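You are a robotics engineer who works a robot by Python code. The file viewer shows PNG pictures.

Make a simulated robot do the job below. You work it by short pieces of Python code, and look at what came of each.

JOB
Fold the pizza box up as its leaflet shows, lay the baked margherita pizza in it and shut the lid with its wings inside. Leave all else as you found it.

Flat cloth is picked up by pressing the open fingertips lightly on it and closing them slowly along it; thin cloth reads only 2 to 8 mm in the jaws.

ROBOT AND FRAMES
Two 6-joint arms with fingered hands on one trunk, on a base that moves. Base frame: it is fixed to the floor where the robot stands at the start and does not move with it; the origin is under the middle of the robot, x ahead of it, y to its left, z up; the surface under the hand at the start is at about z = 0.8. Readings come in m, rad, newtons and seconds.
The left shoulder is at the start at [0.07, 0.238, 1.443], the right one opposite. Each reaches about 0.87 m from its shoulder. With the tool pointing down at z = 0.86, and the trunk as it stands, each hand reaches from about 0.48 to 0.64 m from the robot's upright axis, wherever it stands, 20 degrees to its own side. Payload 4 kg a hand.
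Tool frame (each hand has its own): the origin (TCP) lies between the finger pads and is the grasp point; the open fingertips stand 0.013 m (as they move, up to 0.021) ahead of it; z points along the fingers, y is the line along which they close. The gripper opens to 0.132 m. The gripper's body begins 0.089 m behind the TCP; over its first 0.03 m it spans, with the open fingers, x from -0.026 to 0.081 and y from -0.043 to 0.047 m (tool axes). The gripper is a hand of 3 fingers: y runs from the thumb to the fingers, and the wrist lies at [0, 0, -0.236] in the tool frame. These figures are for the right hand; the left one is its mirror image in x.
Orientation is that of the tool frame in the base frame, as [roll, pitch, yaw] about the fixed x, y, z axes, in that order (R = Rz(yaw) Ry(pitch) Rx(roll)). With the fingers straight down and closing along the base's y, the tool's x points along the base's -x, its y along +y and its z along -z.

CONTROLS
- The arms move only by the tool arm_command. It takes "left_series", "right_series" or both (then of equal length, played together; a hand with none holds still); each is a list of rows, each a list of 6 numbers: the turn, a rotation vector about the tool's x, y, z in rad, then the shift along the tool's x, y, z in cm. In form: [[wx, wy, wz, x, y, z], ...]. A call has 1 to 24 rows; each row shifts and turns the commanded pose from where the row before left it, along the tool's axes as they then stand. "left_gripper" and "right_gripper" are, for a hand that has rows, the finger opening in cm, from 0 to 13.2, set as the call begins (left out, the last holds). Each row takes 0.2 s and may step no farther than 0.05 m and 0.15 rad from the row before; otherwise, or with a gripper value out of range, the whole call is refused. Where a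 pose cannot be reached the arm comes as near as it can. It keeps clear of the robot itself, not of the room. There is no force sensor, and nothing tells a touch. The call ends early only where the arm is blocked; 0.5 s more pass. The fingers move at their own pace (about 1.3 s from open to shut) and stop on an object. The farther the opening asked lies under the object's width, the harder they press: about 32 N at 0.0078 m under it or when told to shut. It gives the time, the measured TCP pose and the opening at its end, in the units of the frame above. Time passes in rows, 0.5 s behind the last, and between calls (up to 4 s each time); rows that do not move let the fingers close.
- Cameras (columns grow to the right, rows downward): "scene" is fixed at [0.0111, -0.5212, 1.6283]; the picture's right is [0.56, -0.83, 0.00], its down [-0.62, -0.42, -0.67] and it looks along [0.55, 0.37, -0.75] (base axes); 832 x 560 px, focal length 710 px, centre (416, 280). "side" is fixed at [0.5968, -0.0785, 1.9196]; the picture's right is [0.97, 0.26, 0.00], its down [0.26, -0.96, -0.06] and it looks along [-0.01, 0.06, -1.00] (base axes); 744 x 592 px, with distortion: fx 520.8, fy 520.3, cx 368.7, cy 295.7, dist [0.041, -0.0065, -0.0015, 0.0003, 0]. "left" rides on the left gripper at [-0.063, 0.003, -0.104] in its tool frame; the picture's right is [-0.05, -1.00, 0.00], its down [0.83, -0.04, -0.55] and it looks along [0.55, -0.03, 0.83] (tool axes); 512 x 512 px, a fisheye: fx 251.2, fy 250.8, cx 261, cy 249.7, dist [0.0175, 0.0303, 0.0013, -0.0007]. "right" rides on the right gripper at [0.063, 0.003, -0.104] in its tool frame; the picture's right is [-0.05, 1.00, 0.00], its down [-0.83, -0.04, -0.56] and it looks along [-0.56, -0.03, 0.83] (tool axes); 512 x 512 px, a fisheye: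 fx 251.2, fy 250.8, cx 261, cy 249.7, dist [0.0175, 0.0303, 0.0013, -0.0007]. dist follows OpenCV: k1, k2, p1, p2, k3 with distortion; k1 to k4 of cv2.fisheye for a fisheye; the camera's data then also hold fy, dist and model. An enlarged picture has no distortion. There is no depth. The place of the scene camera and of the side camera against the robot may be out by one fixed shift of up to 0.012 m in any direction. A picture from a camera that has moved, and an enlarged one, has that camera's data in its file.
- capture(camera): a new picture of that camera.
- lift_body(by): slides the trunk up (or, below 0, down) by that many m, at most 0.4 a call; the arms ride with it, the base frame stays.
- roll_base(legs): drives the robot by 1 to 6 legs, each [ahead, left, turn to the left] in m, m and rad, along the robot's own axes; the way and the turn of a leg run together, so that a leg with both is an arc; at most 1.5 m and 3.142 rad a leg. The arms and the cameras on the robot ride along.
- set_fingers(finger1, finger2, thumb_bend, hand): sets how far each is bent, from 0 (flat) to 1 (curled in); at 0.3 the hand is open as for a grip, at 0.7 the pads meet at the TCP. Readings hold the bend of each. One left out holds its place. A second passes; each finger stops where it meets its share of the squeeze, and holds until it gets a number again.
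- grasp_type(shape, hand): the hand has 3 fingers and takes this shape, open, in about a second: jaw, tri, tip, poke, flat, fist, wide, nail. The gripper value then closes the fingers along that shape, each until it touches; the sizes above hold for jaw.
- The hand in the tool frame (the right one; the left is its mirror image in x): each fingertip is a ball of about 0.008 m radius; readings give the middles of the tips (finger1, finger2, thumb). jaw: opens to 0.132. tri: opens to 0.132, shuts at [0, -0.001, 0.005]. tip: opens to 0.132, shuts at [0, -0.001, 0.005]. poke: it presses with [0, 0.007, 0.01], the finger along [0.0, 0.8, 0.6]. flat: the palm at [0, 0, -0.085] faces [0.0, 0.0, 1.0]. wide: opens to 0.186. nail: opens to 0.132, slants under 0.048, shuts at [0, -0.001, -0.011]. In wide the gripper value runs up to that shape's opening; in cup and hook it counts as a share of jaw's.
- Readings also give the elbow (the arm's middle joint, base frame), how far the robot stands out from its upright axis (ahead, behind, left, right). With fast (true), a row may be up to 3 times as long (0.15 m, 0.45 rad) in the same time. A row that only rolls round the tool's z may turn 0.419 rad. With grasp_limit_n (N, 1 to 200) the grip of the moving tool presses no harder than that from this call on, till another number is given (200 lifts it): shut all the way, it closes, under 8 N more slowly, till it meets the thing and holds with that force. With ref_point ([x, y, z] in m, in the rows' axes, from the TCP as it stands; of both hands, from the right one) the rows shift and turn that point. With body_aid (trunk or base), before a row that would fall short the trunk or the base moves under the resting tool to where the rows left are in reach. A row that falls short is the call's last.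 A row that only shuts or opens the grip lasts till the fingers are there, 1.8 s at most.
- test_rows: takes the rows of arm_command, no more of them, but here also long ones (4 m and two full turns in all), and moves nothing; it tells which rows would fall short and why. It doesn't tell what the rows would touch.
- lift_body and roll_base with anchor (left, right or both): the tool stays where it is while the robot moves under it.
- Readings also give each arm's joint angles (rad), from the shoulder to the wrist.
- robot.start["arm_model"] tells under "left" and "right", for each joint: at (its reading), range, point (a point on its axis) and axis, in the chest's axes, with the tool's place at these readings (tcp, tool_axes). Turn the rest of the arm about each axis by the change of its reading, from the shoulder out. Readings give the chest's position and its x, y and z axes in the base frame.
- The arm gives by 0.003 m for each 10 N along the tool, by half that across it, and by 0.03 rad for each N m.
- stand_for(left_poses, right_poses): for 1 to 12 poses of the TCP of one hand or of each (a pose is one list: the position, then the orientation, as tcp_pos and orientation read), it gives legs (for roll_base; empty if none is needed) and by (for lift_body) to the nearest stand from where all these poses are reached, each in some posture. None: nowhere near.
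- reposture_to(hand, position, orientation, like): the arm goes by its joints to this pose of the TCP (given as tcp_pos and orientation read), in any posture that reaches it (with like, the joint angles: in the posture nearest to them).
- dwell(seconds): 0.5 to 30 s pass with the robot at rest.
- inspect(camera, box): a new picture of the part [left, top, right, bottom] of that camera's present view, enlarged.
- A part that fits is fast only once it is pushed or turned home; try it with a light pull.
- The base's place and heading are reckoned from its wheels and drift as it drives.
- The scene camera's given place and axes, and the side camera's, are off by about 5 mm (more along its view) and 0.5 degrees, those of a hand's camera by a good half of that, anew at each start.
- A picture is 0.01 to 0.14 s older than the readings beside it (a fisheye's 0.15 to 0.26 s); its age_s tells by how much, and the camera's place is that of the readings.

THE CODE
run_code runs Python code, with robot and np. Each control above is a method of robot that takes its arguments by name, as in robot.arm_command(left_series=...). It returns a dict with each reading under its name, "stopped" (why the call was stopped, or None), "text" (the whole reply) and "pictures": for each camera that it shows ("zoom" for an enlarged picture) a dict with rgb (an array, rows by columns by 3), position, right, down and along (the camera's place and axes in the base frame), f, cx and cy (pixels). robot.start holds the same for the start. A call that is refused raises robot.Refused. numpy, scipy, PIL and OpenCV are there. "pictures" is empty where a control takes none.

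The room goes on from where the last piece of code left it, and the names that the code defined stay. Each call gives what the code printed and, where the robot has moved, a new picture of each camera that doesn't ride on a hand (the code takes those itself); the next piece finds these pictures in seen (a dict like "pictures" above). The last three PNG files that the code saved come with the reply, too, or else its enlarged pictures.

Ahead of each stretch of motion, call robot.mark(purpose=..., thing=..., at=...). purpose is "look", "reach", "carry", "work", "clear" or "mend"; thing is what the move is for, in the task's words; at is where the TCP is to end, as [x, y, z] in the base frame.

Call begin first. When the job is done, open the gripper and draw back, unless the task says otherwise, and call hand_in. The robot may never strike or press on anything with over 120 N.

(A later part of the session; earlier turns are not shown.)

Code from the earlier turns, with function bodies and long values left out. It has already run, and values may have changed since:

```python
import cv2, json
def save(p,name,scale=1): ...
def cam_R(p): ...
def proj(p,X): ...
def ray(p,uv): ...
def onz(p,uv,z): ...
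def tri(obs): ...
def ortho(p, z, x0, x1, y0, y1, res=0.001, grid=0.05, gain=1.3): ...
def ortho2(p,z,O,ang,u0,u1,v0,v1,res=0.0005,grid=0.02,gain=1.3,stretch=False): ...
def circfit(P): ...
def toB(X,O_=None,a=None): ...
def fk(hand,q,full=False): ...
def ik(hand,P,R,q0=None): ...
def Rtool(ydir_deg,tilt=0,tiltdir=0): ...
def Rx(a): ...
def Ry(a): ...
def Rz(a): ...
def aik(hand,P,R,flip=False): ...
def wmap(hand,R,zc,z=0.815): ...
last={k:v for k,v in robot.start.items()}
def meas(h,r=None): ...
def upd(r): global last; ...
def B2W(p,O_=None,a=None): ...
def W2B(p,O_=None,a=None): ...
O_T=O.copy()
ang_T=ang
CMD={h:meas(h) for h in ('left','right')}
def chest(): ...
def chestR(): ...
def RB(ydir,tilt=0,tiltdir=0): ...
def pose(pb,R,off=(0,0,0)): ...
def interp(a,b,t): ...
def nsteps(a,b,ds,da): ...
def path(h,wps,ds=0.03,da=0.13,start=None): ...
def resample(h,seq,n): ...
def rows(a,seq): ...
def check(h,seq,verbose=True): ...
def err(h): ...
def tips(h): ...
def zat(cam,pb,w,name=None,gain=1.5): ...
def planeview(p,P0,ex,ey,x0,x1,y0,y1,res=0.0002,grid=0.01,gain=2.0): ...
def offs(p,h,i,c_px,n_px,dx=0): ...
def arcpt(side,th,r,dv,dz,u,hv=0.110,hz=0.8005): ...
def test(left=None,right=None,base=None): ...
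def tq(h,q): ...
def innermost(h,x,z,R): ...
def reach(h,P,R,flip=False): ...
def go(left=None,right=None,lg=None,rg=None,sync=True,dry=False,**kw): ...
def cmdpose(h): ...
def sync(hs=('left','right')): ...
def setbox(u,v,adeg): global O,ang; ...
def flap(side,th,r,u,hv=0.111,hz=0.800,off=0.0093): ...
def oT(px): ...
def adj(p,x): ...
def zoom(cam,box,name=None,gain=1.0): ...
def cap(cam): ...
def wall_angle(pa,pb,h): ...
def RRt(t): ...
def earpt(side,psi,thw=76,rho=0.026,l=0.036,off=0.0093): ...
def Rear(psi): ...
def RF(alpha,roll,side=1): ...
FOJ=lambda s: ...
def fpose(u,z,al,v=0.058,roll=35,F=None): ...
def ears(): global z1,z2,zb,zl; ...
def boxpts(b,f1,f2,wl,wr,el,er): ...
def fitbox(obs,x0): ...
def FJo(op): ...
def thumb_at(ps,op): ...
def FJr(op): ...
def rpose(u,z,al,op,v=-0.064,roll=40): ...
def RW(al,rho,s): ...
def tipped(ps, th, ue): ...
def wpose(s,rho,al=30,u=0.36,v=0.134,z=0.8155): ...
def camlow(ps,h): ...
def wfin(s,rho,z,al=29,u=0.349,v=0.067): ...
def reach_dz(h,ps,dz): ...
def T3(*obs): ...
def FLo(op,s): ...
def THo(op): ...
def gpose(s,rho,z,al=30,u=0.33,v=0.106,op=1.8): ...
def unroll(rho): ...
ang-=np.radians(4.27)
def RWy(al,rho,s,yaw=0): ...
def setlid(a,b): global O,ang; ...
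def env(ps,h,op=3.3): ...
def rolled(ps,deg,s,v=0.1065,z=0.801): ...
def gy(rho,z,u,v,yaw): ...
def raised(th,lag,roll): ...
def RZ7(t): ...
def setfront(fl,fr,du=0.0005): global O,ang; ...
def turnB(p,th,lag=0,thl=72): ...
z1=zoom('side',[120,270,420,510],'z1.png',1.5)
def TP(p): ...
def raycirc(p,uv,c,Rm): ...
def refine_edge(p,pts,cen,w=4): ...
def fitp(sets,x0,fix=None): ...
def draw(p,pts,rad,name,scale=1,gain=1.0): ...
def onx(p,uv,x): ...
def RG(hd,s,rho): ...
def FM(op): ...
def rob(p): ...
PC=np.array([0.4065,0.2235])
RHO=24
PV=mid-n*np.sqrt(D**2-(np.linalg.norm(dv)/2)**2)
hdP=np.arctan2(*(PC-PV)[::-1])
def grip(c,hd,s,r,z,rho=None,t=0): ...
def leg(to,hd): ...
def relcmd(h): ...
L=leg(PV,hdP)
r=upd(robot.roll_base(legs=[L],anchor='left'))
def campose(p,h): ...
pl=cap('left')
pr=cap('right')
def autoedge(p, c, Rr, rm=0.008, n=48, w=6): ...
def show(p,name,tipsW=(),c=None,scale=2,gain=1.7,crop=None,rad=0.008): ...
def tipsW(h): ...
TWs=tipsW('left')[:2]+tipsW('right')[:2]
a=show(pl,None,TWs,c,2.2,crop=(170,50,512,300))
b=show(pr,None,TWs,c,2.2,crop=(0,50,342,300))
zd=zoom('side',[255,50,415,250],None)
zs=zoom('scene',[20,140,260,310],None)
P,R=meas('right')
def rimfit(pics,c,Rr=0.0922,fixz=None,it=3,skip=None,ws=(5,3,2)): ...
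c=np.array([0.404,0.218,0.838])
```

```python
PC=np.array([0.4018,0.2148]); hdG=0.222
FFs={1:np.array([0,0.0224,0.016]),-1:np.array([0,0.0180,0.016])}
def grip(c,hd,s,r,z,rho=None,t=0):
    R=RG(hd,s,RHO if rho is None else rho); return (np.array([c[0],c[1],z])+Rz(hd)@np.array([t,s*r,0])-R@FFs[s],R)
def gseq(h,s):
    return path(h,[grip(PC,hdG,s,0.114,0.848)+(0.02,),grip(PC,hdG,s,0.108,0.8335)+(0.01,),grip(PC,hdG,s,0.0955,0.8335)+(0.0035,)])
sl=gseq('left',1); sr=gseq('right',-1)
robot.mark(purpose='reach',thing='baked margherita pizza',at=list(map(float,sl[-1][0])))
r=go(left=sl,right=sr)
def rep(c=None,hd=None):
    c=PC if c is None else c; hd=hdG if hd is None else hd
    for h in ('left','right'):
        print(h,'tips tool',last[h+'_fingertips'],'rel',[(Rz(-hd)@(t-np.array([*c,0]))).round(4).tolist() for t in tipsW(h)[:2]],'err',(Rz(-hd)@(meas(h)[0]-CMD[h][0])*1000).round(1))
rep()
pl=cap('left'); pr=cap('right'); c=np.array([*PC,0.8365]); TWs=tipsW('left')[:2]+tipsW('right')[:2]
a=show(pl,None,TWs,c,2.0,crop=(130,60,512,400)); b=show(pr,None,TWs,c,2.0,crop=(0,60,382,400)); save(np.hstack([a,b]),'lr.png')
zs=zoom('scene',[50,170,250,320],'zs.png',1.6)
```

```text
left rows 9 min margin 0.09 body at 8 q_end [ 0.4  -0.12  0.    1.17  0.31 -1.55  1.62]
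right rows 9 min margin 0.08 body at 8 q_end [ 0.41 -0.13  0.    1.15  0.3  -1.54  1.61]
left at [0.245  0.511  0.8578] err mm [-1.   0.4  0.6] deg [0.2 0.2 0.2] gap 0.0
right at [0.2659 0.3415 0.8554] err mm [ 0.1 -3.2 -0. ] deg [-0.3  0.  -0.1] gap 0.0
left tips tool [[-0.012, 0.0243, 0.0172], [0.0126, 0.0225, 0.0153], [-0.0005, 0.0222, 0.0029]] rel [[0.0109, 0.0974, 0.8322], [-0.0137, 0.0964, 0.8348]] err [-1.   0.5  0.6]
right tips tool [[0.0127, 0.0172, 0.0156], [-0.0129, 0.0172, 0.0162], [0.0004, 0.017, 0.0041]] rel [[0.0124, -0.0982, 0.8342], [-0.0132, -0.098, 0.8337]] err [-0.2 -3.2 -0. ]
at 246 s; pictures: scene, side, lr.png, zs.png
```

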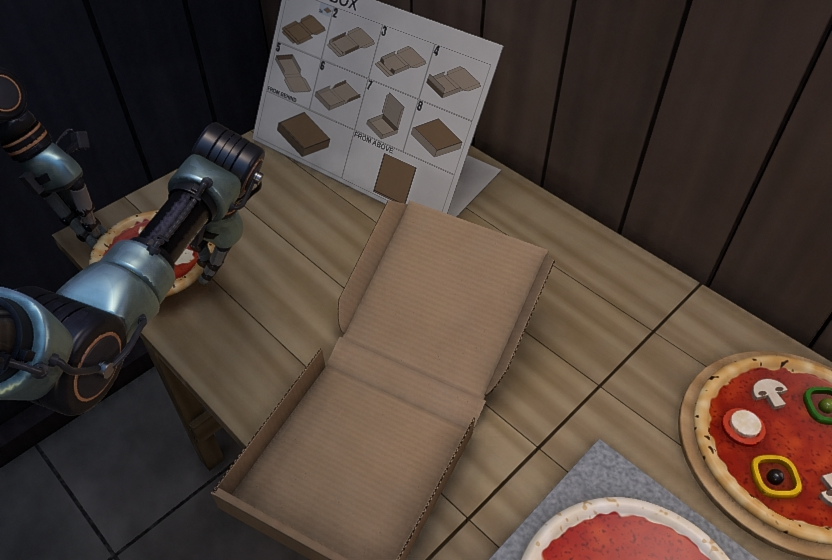

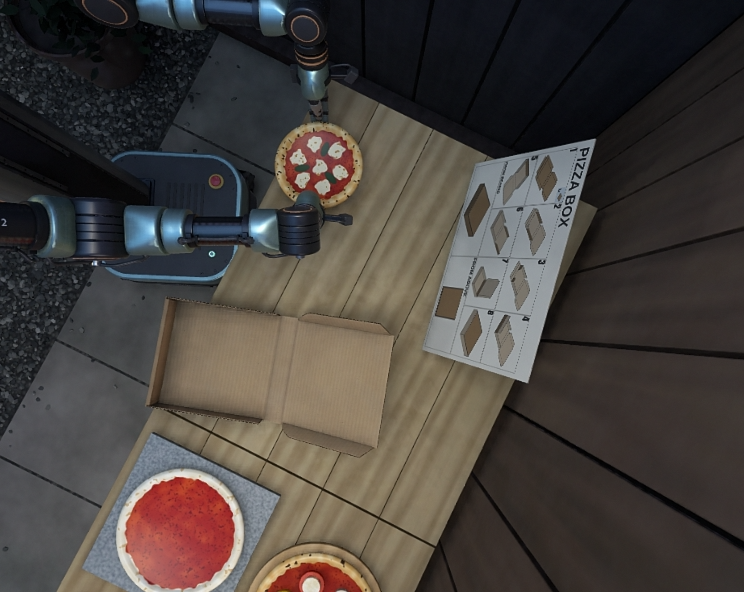

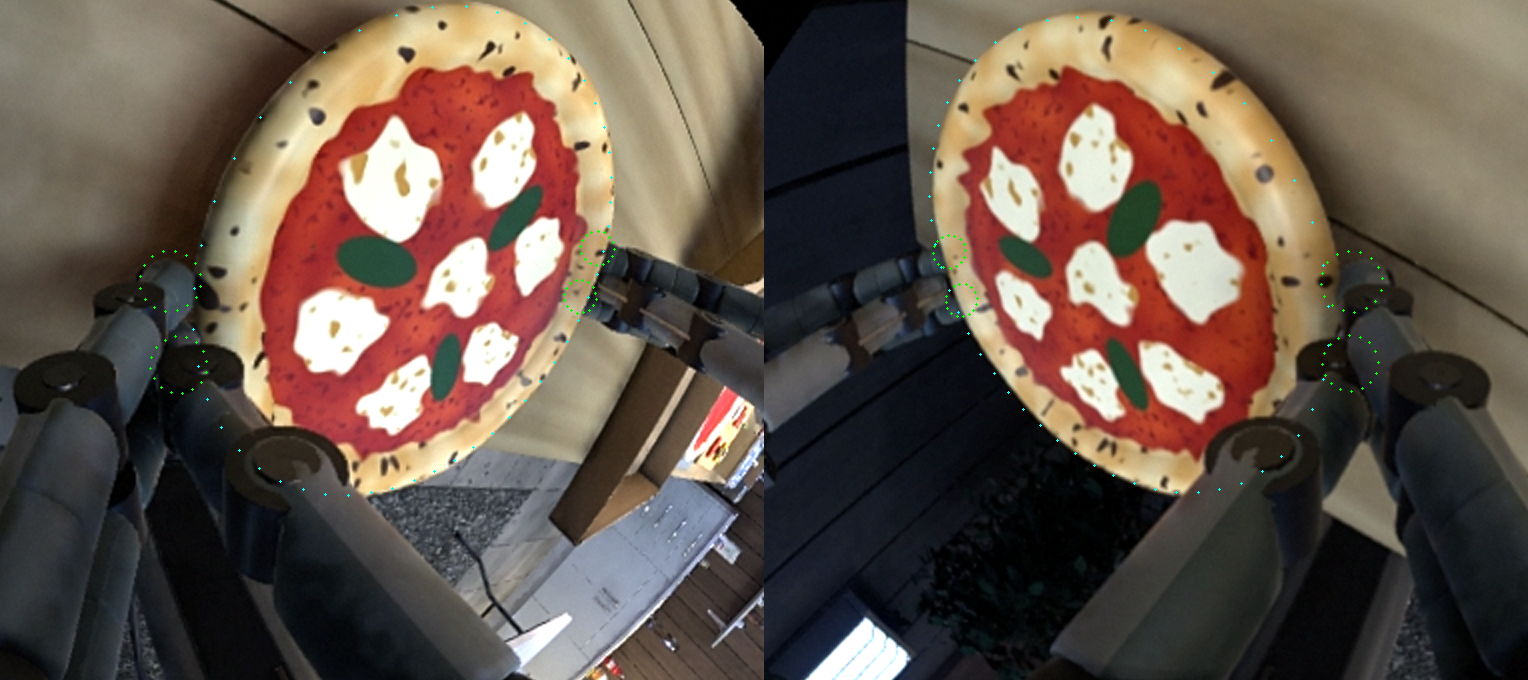

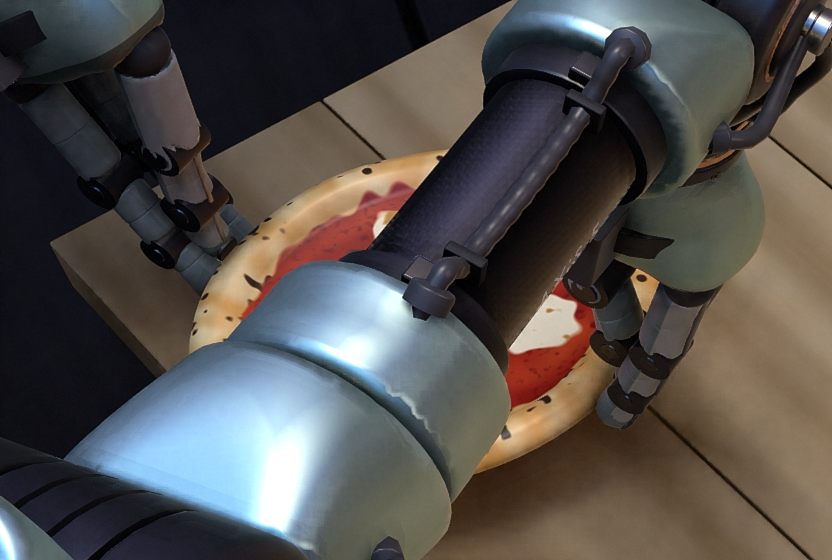

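```python
a=zoom('left',[180,150,280,250],None); b=zoom('right',[240,150,340,250],None)
TWs=tipsW('left')[:2]+tipsW('right')[:2]
save(np.hstack([show(a,None,(),None,1.3,2.2),show(b,None,(),None,1.3,2.2)]),'lr.png')
print(rimfit([pl,pr],np.array([*PC,0.8365])))
zd=zoom('side',[285,90,355,150],'zd.png',1.8)
zs=zoom('scene',[65,215,135,265],'zs.png',2.2)
```

```text
(array([0.4027, 0.2121, 0.8357, 0.0922, 0.008 ]), np.float64(0.0007304031687847074))
at 246 s; pictures: lr.png, zd.png, zs.png
```

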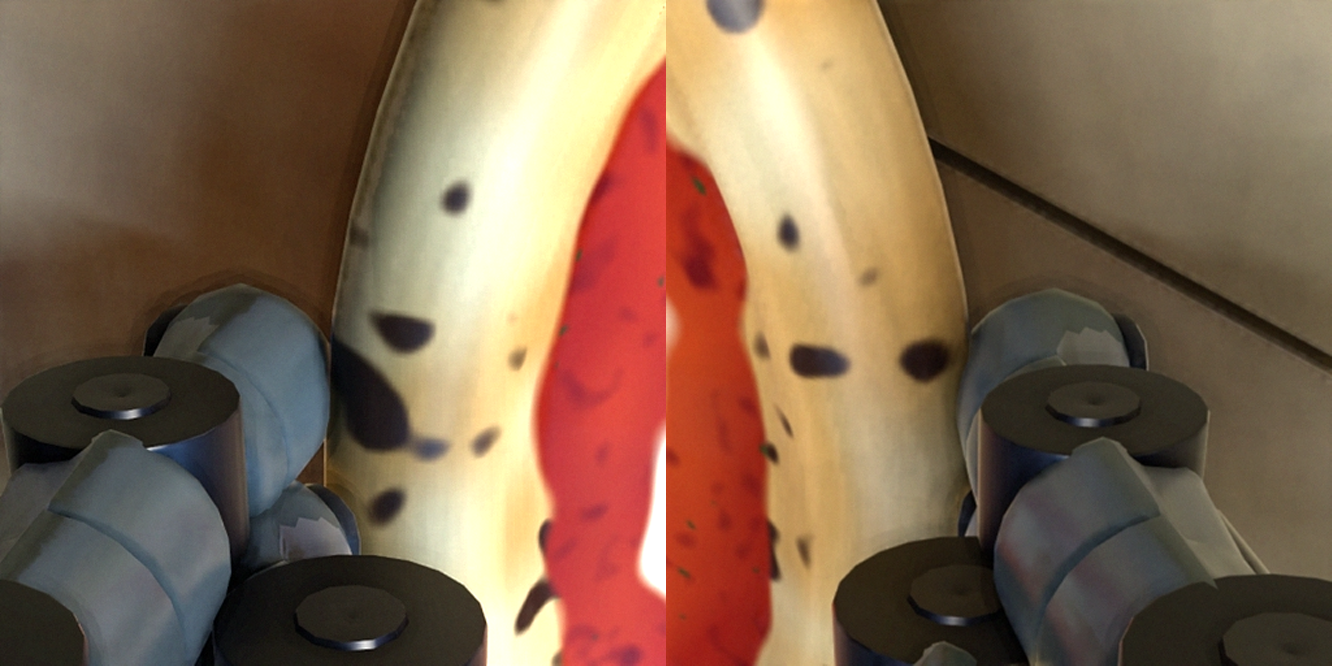

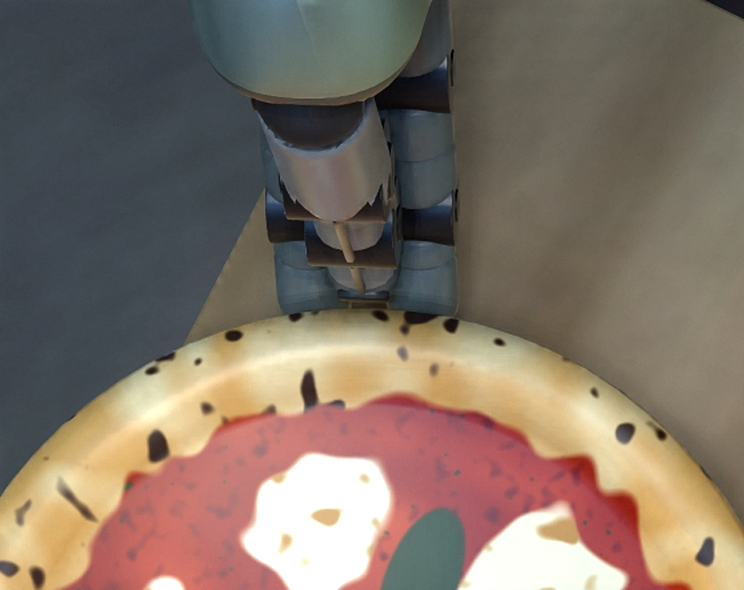

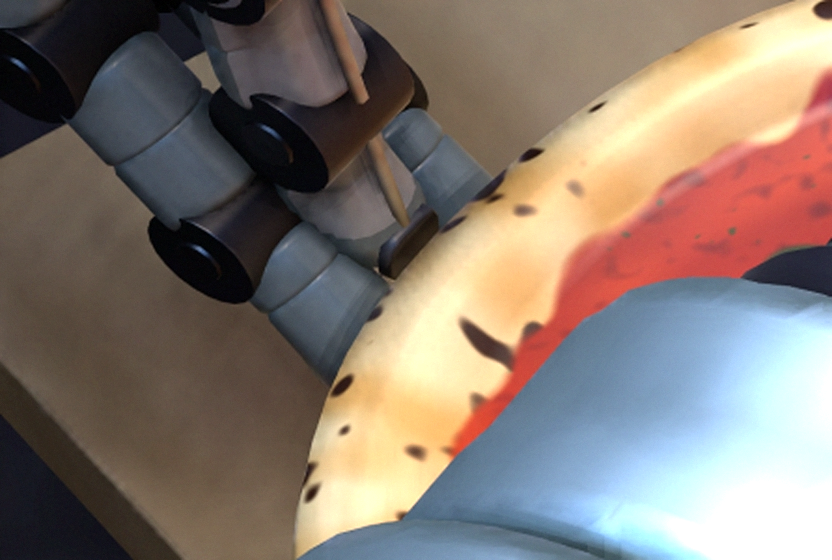

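```python
RS=0.0935
def gseq(h,s):
    return path(h,[grip(PC,hdG,s,RS,0.8335)+(0.003,),grip(PC,hdG,s,RS,0.852)+(0.005,)])
sl=gseq('left',1); sr=gseq('right',-1)
robot.mark(purpose='carry',thing='baked margherita pizza',at=list(map(float,sl[-1][0])))
r=go(left=sl,right=sr)
rep()
pl=cap('left'); pr=cap('right'); c=np.array([*PC,0.8365+0.0185]); TWs=tipsW('left')[:2]+tipsW('right')[:2]
a=show(pl,None,TWs,c,2.0,crop=(130,40,512,400)); b=show(pr,None,TWs,c,2.0,crop=(0,40,382,400)); save(np.hstack([a,b]),'lr.png')
print(rimfit([pl,pr],c+np.array([0.001,-0.002,0])))
```

```text
left rows 5 min margin 0.08 body at 4 q_end [ 0.4  -0.13  0.    1.23  0.3  -1.61  1.64]
right rows 5 min margin 0.07 body at 4 q_end [ 0.4  -0.14  0.    1.22  0.29 -1.6   1.63]
left at [0.2453 0.5106 0.875 ] err mm [-1.   2.  -0.7] deg [0.5 0.2 0.3] gap 0.0
right at [0.2664 0.3447 0.873 ] err mm [ 0.9 -2.  -0.9] deg [-0.4  0.2 -0.1] gap 0.0
left tips tool [[-0.0119, 0.0268, 0.0166], [0.0119, 0.0252, 0.0158], [-0.0011, 0.0231, 0.0015]] rel [[0.011, 0.0997, 0.8491], [-0.0128, 0.0984, 0.8505]] err [-0.7  2.1 -0.7]
right tips tool [[0.012, 0.0186, 0.0156], [-0.0116, 0.0194, 0.0162], [-0.0001, 0.0193, 0.0033]] rel [[0.0125, -0.0964, 0.8512], [-0.0111, -0.0969, 0.8504]] err [ 0.7 -2.1 -0.9]
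(array([0.4016, 0.212 , 0.851 , 0.0922, 0.008 ]), np.float64(0.0009386868573444617))
at 248 s; pictures: scene, side, lr.png
```

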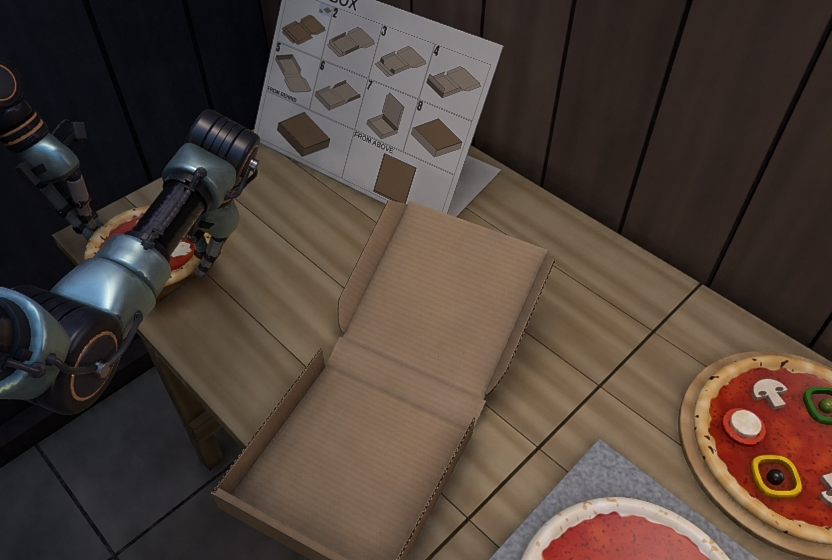

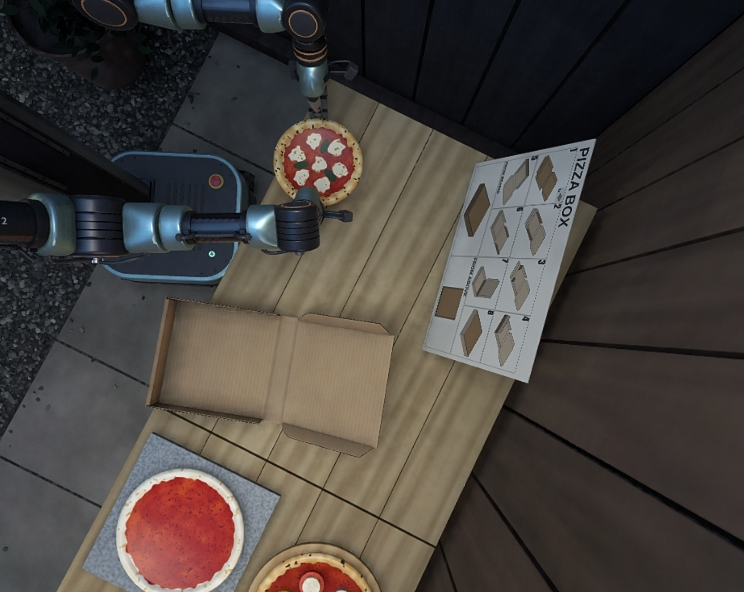

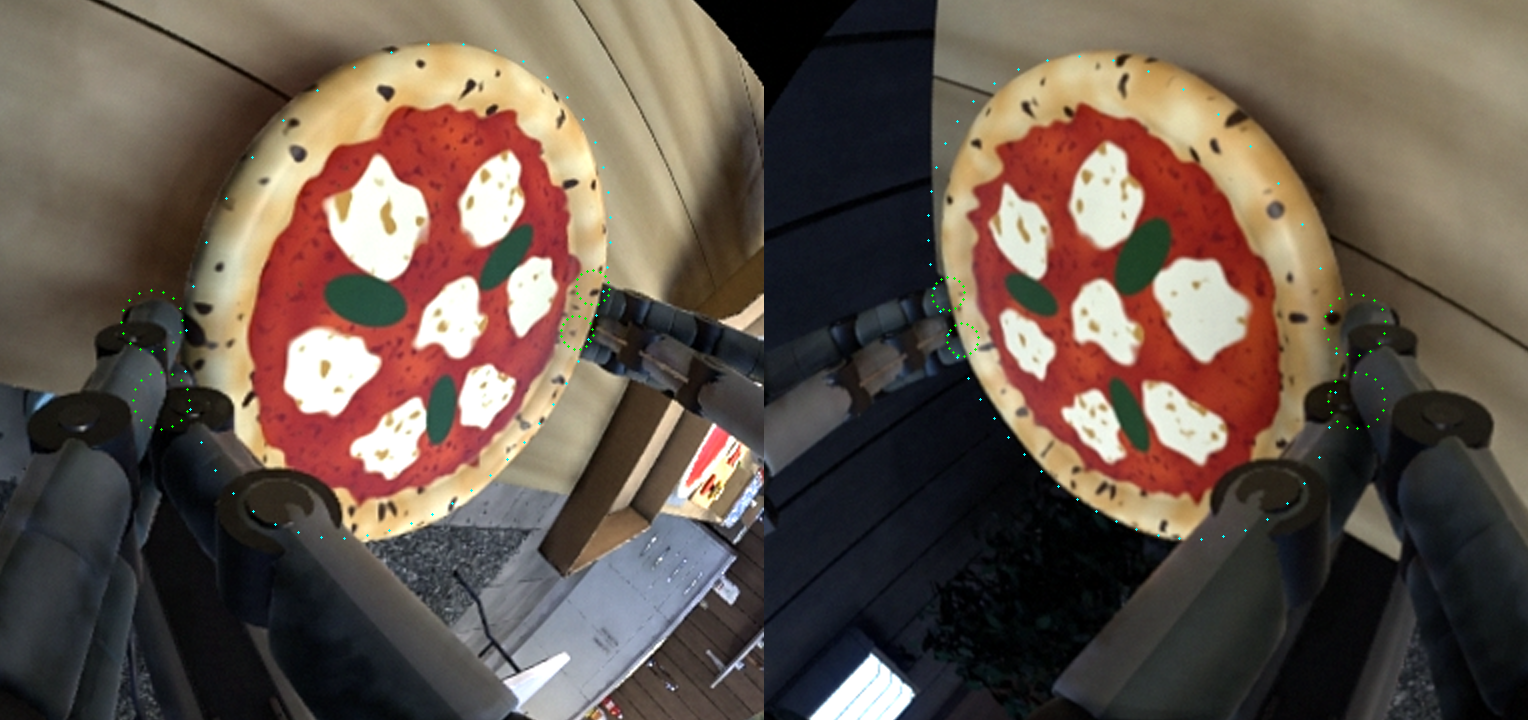

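```python
def feat(pl,pr):
    # leaves (green) and the middle cheese in both hand pictures
    out=[]
    def blobs(p,kind):
        im=p['rgb'].astype(float); r_,g_,b_=im[...,0],im[...,1],im[...,2]
        m=((g_>r_*1.15)&(g_>b_*1.05)&(g_>25)) if kind=='leaf' else ((b_>120)&(g_>130)&(r_-b_<45))
        n,lab,st,cen=cv2.connectedComponentsWithStats(m.astype(np.uint8))
        return [cen[i]+0.5 for i in range(1,n) if st[i,4]>150 and st[i,4]<3500]
    for kind in ('leaf','cheese'):
        A,Bb=blobs(pl,kind),blobs(pr,kind)
        for a in A:
            best=None
            for b in Bb:
                X,e=tri([(pl,a),(pr,b)])
                mid=(np.mean(tipsW('left')[:2],0)+np.mean(tipsW('right')[:2],0))/2
                if abs(X[2]-mid[2])<0.022 and np.linalg.norm(X[:2]-mid[:2])<0.08 and (best is None or max(e)<best[1]): best=(X,max(e))
            if best and best[1]<0.004:
                hd=last['robot x, y, heading'][2]; out.append((kind,(Rz(-hd)@(best[0]-mid)*1000).round(1).tolist(),round(best[1]*1000,1)))
    return out
for o in feat(pl,pr): print(o)
pl2=cap('left'); pr2=cap('right')
print('again'); 
for o in feat(pl2,pr2): print(o)
zd=zoom('side',[255,95,385,225],'zd.png',1.5)
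zs=zoom('scene',[50,170,250,320],'zs.png',1.6)
```

```text
('leaf', [26.2, -29.5, -1.1], 1.3)
('leaf', [11.3, 32.2, -1.6], 0.8)
('leaf', [-34.8, -10.2, 2.3], 1.3)
('cheese', [45.2, -17.3, -2.5], 0.7)
('cheese', [35.5, 30.2, -2.9], 0.5)
('cheese', [13.2, -46.2, 1.7], 1.9)
('cheese', [3.0, -7.2, -0.4], 1.1)
('cheese', [-11.1, 43.6, -0.4], 1.0)
('cheese', [-33.1, -34.9, 2.2], 1.3)
('cheese', [-44.7, 10.8, 2.0], 1.3)
again
('leaf', [26.2, -29.4, -1.1], 1.3)
('leaf', [11.4, 32.2, -1.5], 0.8)
('leaf', [-34.8, -10.2, 2.3], 1.4)
('cheese', [45.0, -17.8, -2.9], 0.5)
('cheese', [34.6, 31.6, -0.7], 0.8)
('cheese', [15.4, -26.7, 16.7], 2.0)
('cheese', [3.0, -7.2, -0.4], 1.1)
('cheese', [-11.4, 43.5, -0.6], 0.8)
('cheese', [-29.6, -29.8, 5.6], 1.9)
('cheese', [-45.5, 10.6, 2.2], 0.7)
at 248 s; pictures: zd.png, zs.png
```

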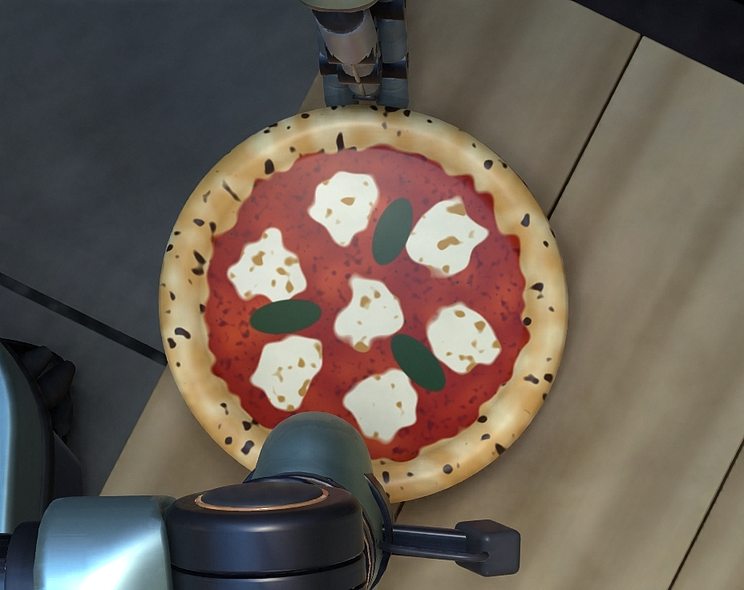

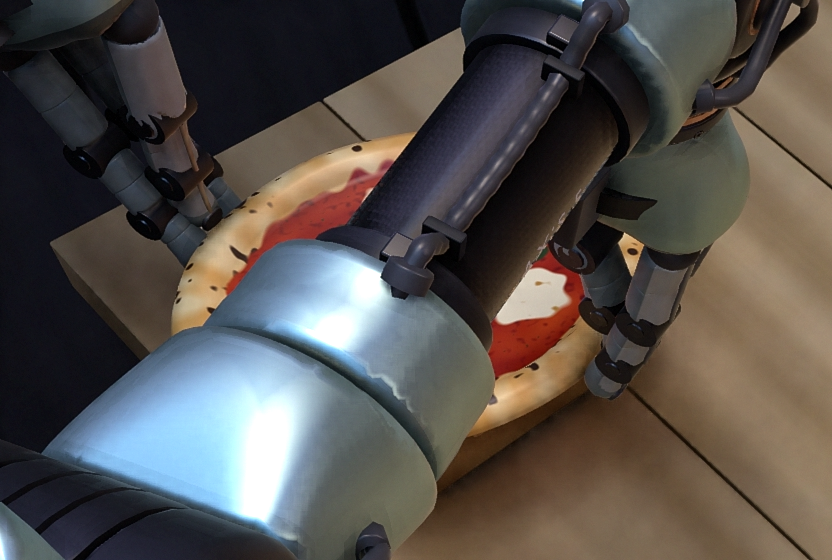

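```python
sl=path('left',[grip(PC,hdG,1,RS,0.905)+(0.009,)]); sr=path('right',[grip(PC,hdG,-1,RS,0.905)+(0.009,)])
OFF=np.array([-0.006,-0.009])
BC2=B2W([0.1285,0,0])[:2]+OFF; hdB=ang-np.radians(50)
x,y,h=last['robot x, y, heading']; prel=(Rz(-h)@np.array([PC[0]-x,PC[1]-y,0])); print(prel)
PV2=BC2-(Rz(hdB)@prel)[:2]
robot.mark(purpose='carry',thing='baked margherita pizza',at=list(map(float,grip(BC2,hdB,1,RS,0.905)[0])))
r=go(left=sl,right=sr); rep()
print(feat(cap('left'),cap('right'))[:3])
print(relcmd('left'),relcmd('right'))
L=leg(PV2,hdB); print(L,W2B([*PV2,0],O_T,ang_T))
```

```text
[0.541  0.0034 0.    ]
left rows 6 min margin 0.06 body at 5 q_end [ 0.41 -0.14  0.    1.38  0.29 -1.76  1.69]
right rows 6 min margin 0.05 body at 5 q_end [ 0.41 -0.15  0.    1.37  0.28 -1.75  1.69]
left at [0.2457 0.5095 0.9302] err mm [-0.6  0.9  1.5] deg [0.3 0.1 0.1] gap 0.0
right at [0.2645 0.3445 0.9256] err mm [-0.9 -2.2 -1.3] deg [-0.3  0.2 -0.1] gap 0.0
left tips tool [[-0.0119, 0.0279, 0.0174], [0.0119, 0.0252, 0.0158], [-0.0011, 0.0231, 0.0015]] rel [[0.0113, 0.0991, 0.903], [-0.0125, 0.0972, 0.9056]] err [-0.5  0.9  1.5]
right tips tool [[0.012, 0.0186, 0.0156], [-0.0116, 0.0194, 0.0162], [-0.0001, 0.0193, 0.0033]] rel [[0.0107, -0.0964, 0.9038], [-0.0129, -0.0969, 0.903]] err [-1.2 -2.1 -1.3]
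[('leaf', [26.2, -29.6, -2.1], 0.5), ('leaf', [10.8, 32.1, -3.0], 0.1), ('leaf', [-35.0, -10.7, 1.2], 0.9)]
(array([0.5408, 0.083 , 0.9287]), array([0.5403, 0.0839, 0.9302])) (array([ 0.5412, -0.0801,  0.9269]), array([ 0.54  , -0.0822,  0.9256]))
[0.03535272911865866, 0.0593078287558788, -0.9888492503628675] [-0.5213  0.2497  0.    ]
at 250 s; pictures: scene, side
```

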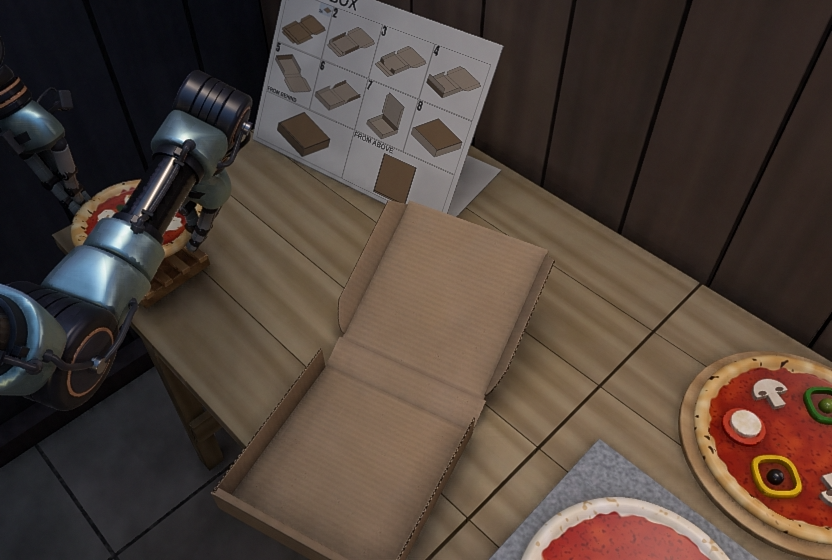

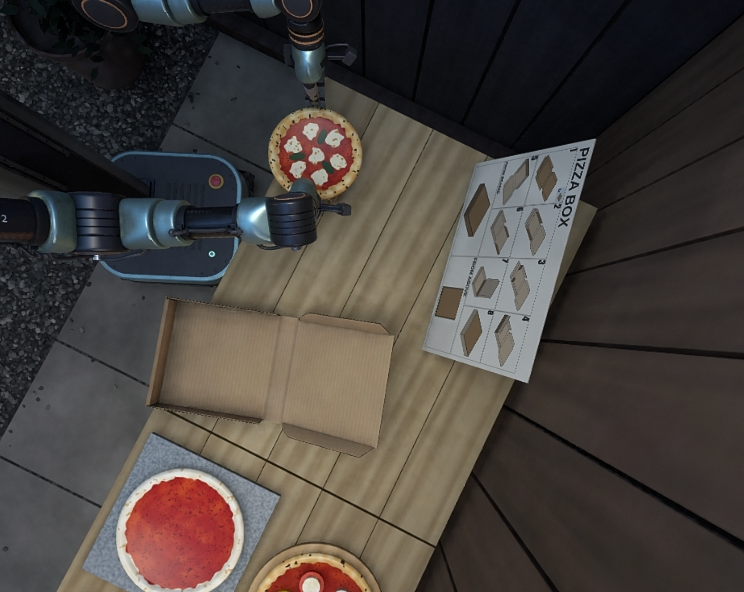

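```python
r=upd(robot.roll_base(legs=[L]))
print(r['robot x, y, heading'],PV2,hdB,r['chest position'])
sync(); print(relcmd('left'),relcmd('right'))
rep(BC2,r['robot x, y, heading'][2])
pl=cap('left'); pr=cap('right')
print(feat(pl,pr)[:3])
save(np.clip(np.hstack([pl['rgb'],pr['rgb']])*1.7,0,255).astype(np.uint8),'lr.png',1.5)
```

```text
[-0.0763, 0.138, -0.758] [-0.0773  0.139 ] -0.7688492503628676 [-0.0719, 0.1344, 1.3818]
left cmd [0.1889 0.0504 0.9283] err [-0.3 -1.4  0.6] [-0.09  0.07  0.02]
right cmd [ 0.063  -0.0586  0.9256] err [-0.5 -1.4 -0.2] [ 0.07 -0.03 -0.05]
(array([0.5388, 0.0869, 0.9283]), array([0.5396, 0.0857, 0.9289])) (array([ 0.5396, -0.0796,  0.9256]), array([ 0.5403, -0.0809,  0.9254]))
left tips tool [[-0.0119, 0.0279, 0.0174], [0.0119, 0.0252, 0.0158], [-0.0011, 0.0231, 0.0015]] rel [[0.0118, 0.1068, 0.9017], [-0.012, 0.1048, 0.9043]] err [ 0.8 -1.2  0.6]
right tips tool [[0.012, 0.0186, 0.0156], [-0.0116, 0.0194, 0.0162], [-0.0001, 0.0193, 0.0033]] rel [[0.0126, -0.0893, 0.9036], [-0.011, -0.0898, 0.9028]] err [ 0.7 -1.3 -0.2]
[('leaf', [25.8, -28.5, -2.1], 0.4), ('leaf', [10.6, 33.1, -2.5], 0.8), ('leaf', [-35.5, -9.8, 1.9], 0.1)]
at 253 s; pictures: scene, side, lr.png
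```

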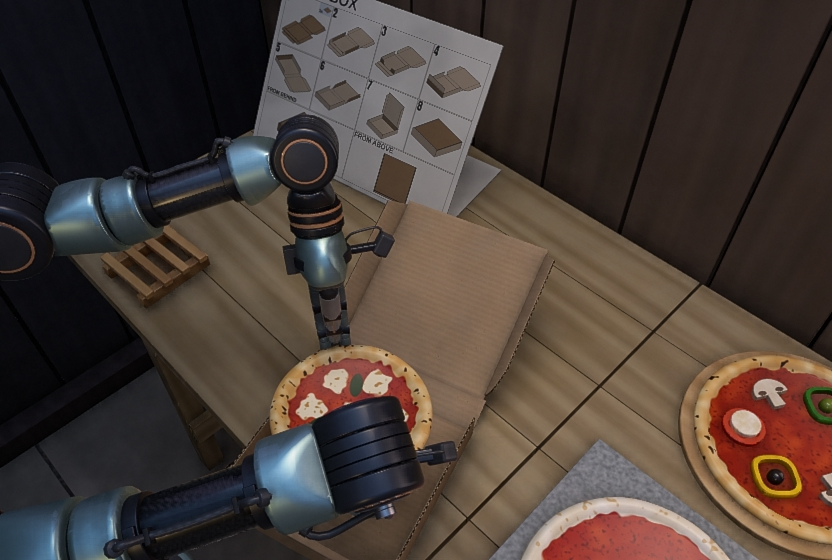

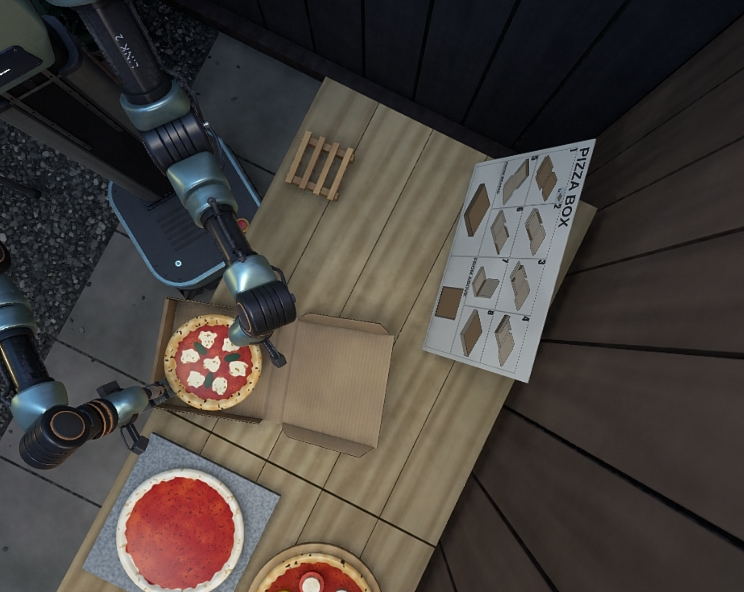

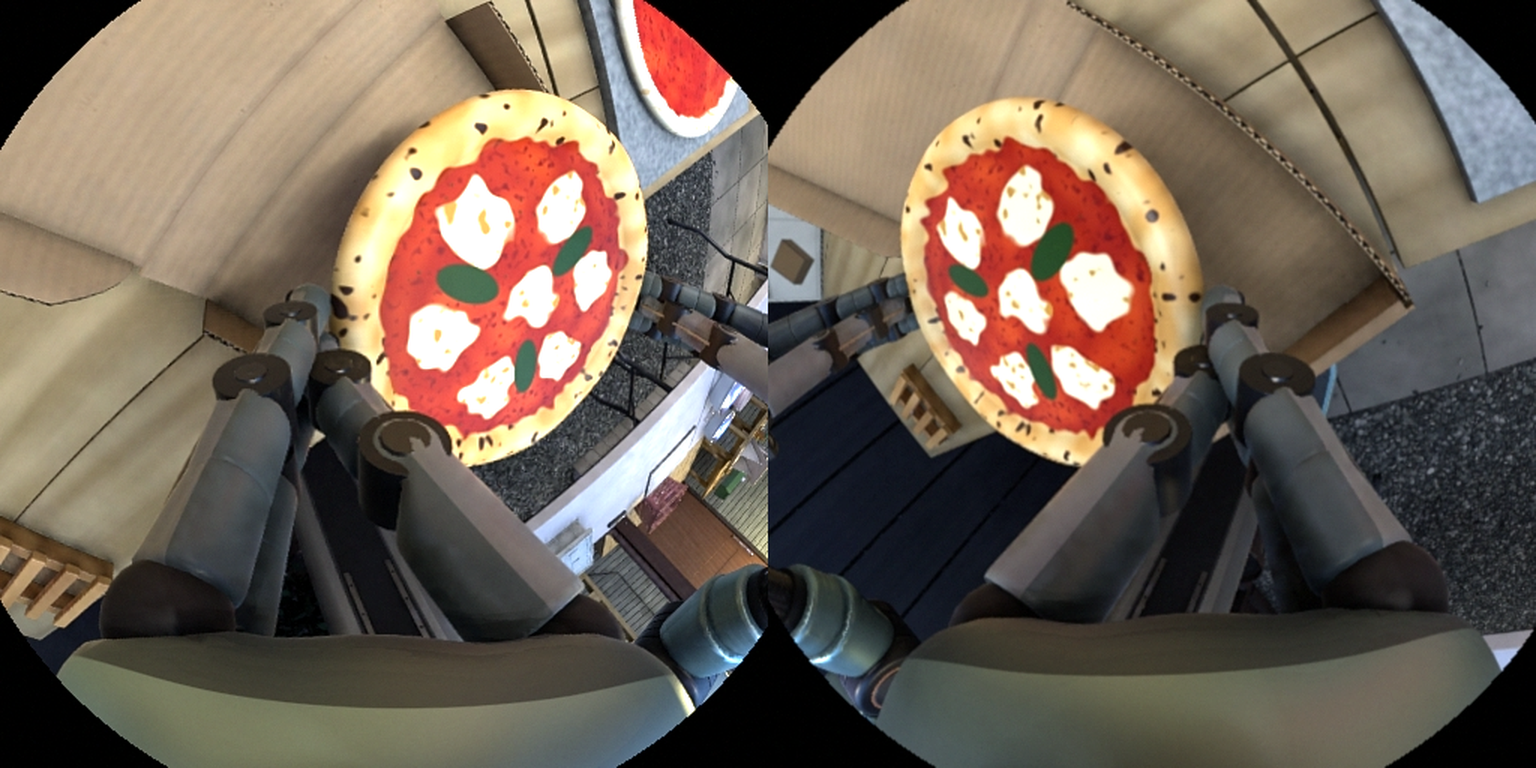

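```python
for nm,uv in (('L rear top',(393,110)),('R rear top',(346,378))): print(nm,W2B(onz(z1,uv,0.8445)).round(4))
print('hand: L rear top',W2B(onz(pl,(205/1.5,331/1.5),0.8445)).round(4))
print('hand: R rear top (left cam)',W2B(onz(pl,(491/1.5,2/1.5),0.8445)).round(4),'(right cam)',W2B(onz(pr,(301/1.5,2/1.5),0.8445)).round(4))
print('hand: R front top',W2B(onz(pr,(646/1.5,304/1.5),0.8445)).round(4))
mid=(np.mean(tipsW('left')[:2],0)+np.mean(tipsW('right')[:2],0))/2; print('tips mid',W2B(mid))
xh,sd=rimfit([pl,pr],mid); print('hand fit',W2B(xh[:3]),sd)
zd=zoom('side',[135,280,305,440],None)
E=autoedge(zd,mid+np.array([0.006,0.009,0]),0.0922,n=28)[0]
xs,sd=rimfit([zd],mid+np.array([0.006,0.009,0]),fixz=0.903,ws=(8,4,2)); print('side fit',W2B(xs[:3]),sd)
im=show(zd,'zd.png',[t+ (xs[:3]-xh[:3])*[1,1,0] for t in tipsW('left')[:2]+tipsW('right')[:2]],xs[:3],1.3,1.5)
```

```text
L rear top [0.2338 0.1124 0.8445]
R rear top [ 0.232  -0.1119  0.8445]
hand: L rear top [0.2236 0.1054 0.8445]
hand: R rear top (left cam) [ 0.2237 -0.1184  0.8445] (right cam) [ 0.2149 -0.1202  0.8445]
hand: R front top [-0.0071 -0.1205  0.8445]
tips mid [ 0.128  -0.0033  0.9031]
hand fit [ 0.1238 -0.0034  0.904 ] 0.0010008095855188733
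side fit [0.1335 0.0023 0.903 ] 0.0008022999009988345
at 253 s; pictures: zd.png
```

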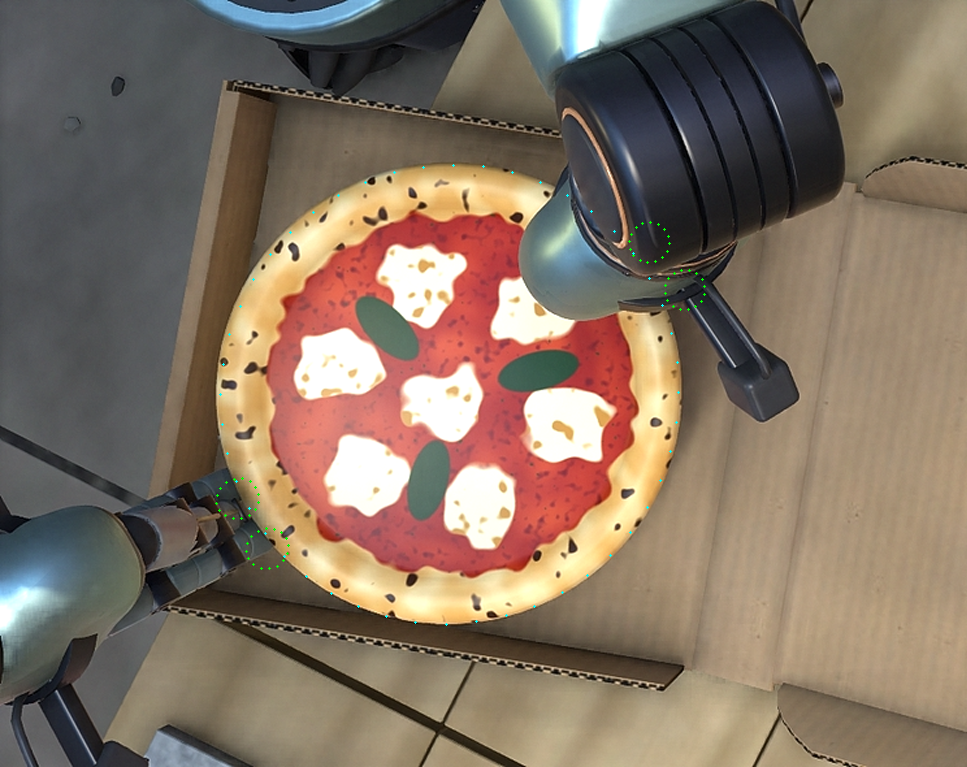

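```python
sh=Rz(ang)@np.array([-0.0085,-0.003,0])
hdn=last['robot x, y, heading'][2]; lat=Rz(hdn)@np.array([0,1,0])
def dseq(h,s):
    P,R=CMD[h]; q=P+sh-s*0.001*lat
    zt=np.mean(tipsW(h)[:2],0)[2]
    return path(h,[(q+[0,0,0.865-zt],R,0.013),(q+[0,0,0.824-zt],R,0.011),(q+[0,0,0.8125-zt],R,0.004)])
sl=dseq('left',1); sr=dseq('right',-1)
robot.mark(purpose='carry',thing='baked margherita pizza (into the box)',at=list(map(float,sl[-1][0])))
r=go(left=sl,right=sr)
print(tips('left'),tips('right'))
pl=cap('left'); pr=cap('right')
print(feat(pl,pr)[:3])
save(np.clip(np.hstack([pl['rgb'],pr['rgb']])*1.7,0,255).astype(np.uint8),'lr.png',1.5)
zd=zoom('side',[135,280,305,440],'zd.png',1.5)
```

```text
left rows 11 min margin 0.04 body at 3 q_end [ 0.39 -0.14  0.    1.12  0.29 -1.49  1.61]
right rows 11 min margin 0.06 body at 0 q_end [ 0.4  -0.11  0.    1.1   0.31 -1.49  1.59]
left at [0.1787 0.0479 0.8387] err mm [-0.9  1.1  0.9] deg [ 0.5 -0.1  0.1] gap 0.0
right at [ 0.0532 -0.0618  0.8364] err mm [-2.  -0.9  1.5] deg [-0.   0.3  0.1] gap 0.0
[[0.2001 0.0512 0.8123]
 [0.1835 0.0681 0.8143]
 [0.1949 0.0606 0.8282]] [[ 0.0527 -0.0779  0.8146]
 [ 0.0369 -0.0604  0.8139]
 [ 0.0403 -0.0722  0.8264]]
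[('leaf', [27.9, -28.4, -3.3], 0.4), ('leaf', [12.8, 32.9, -3.0], 0.8), ('leaf', [-32.8, -10.0, 1.9], 0.1)]
at 255 s; pictures: scene, side, lr.png, zd.png
```

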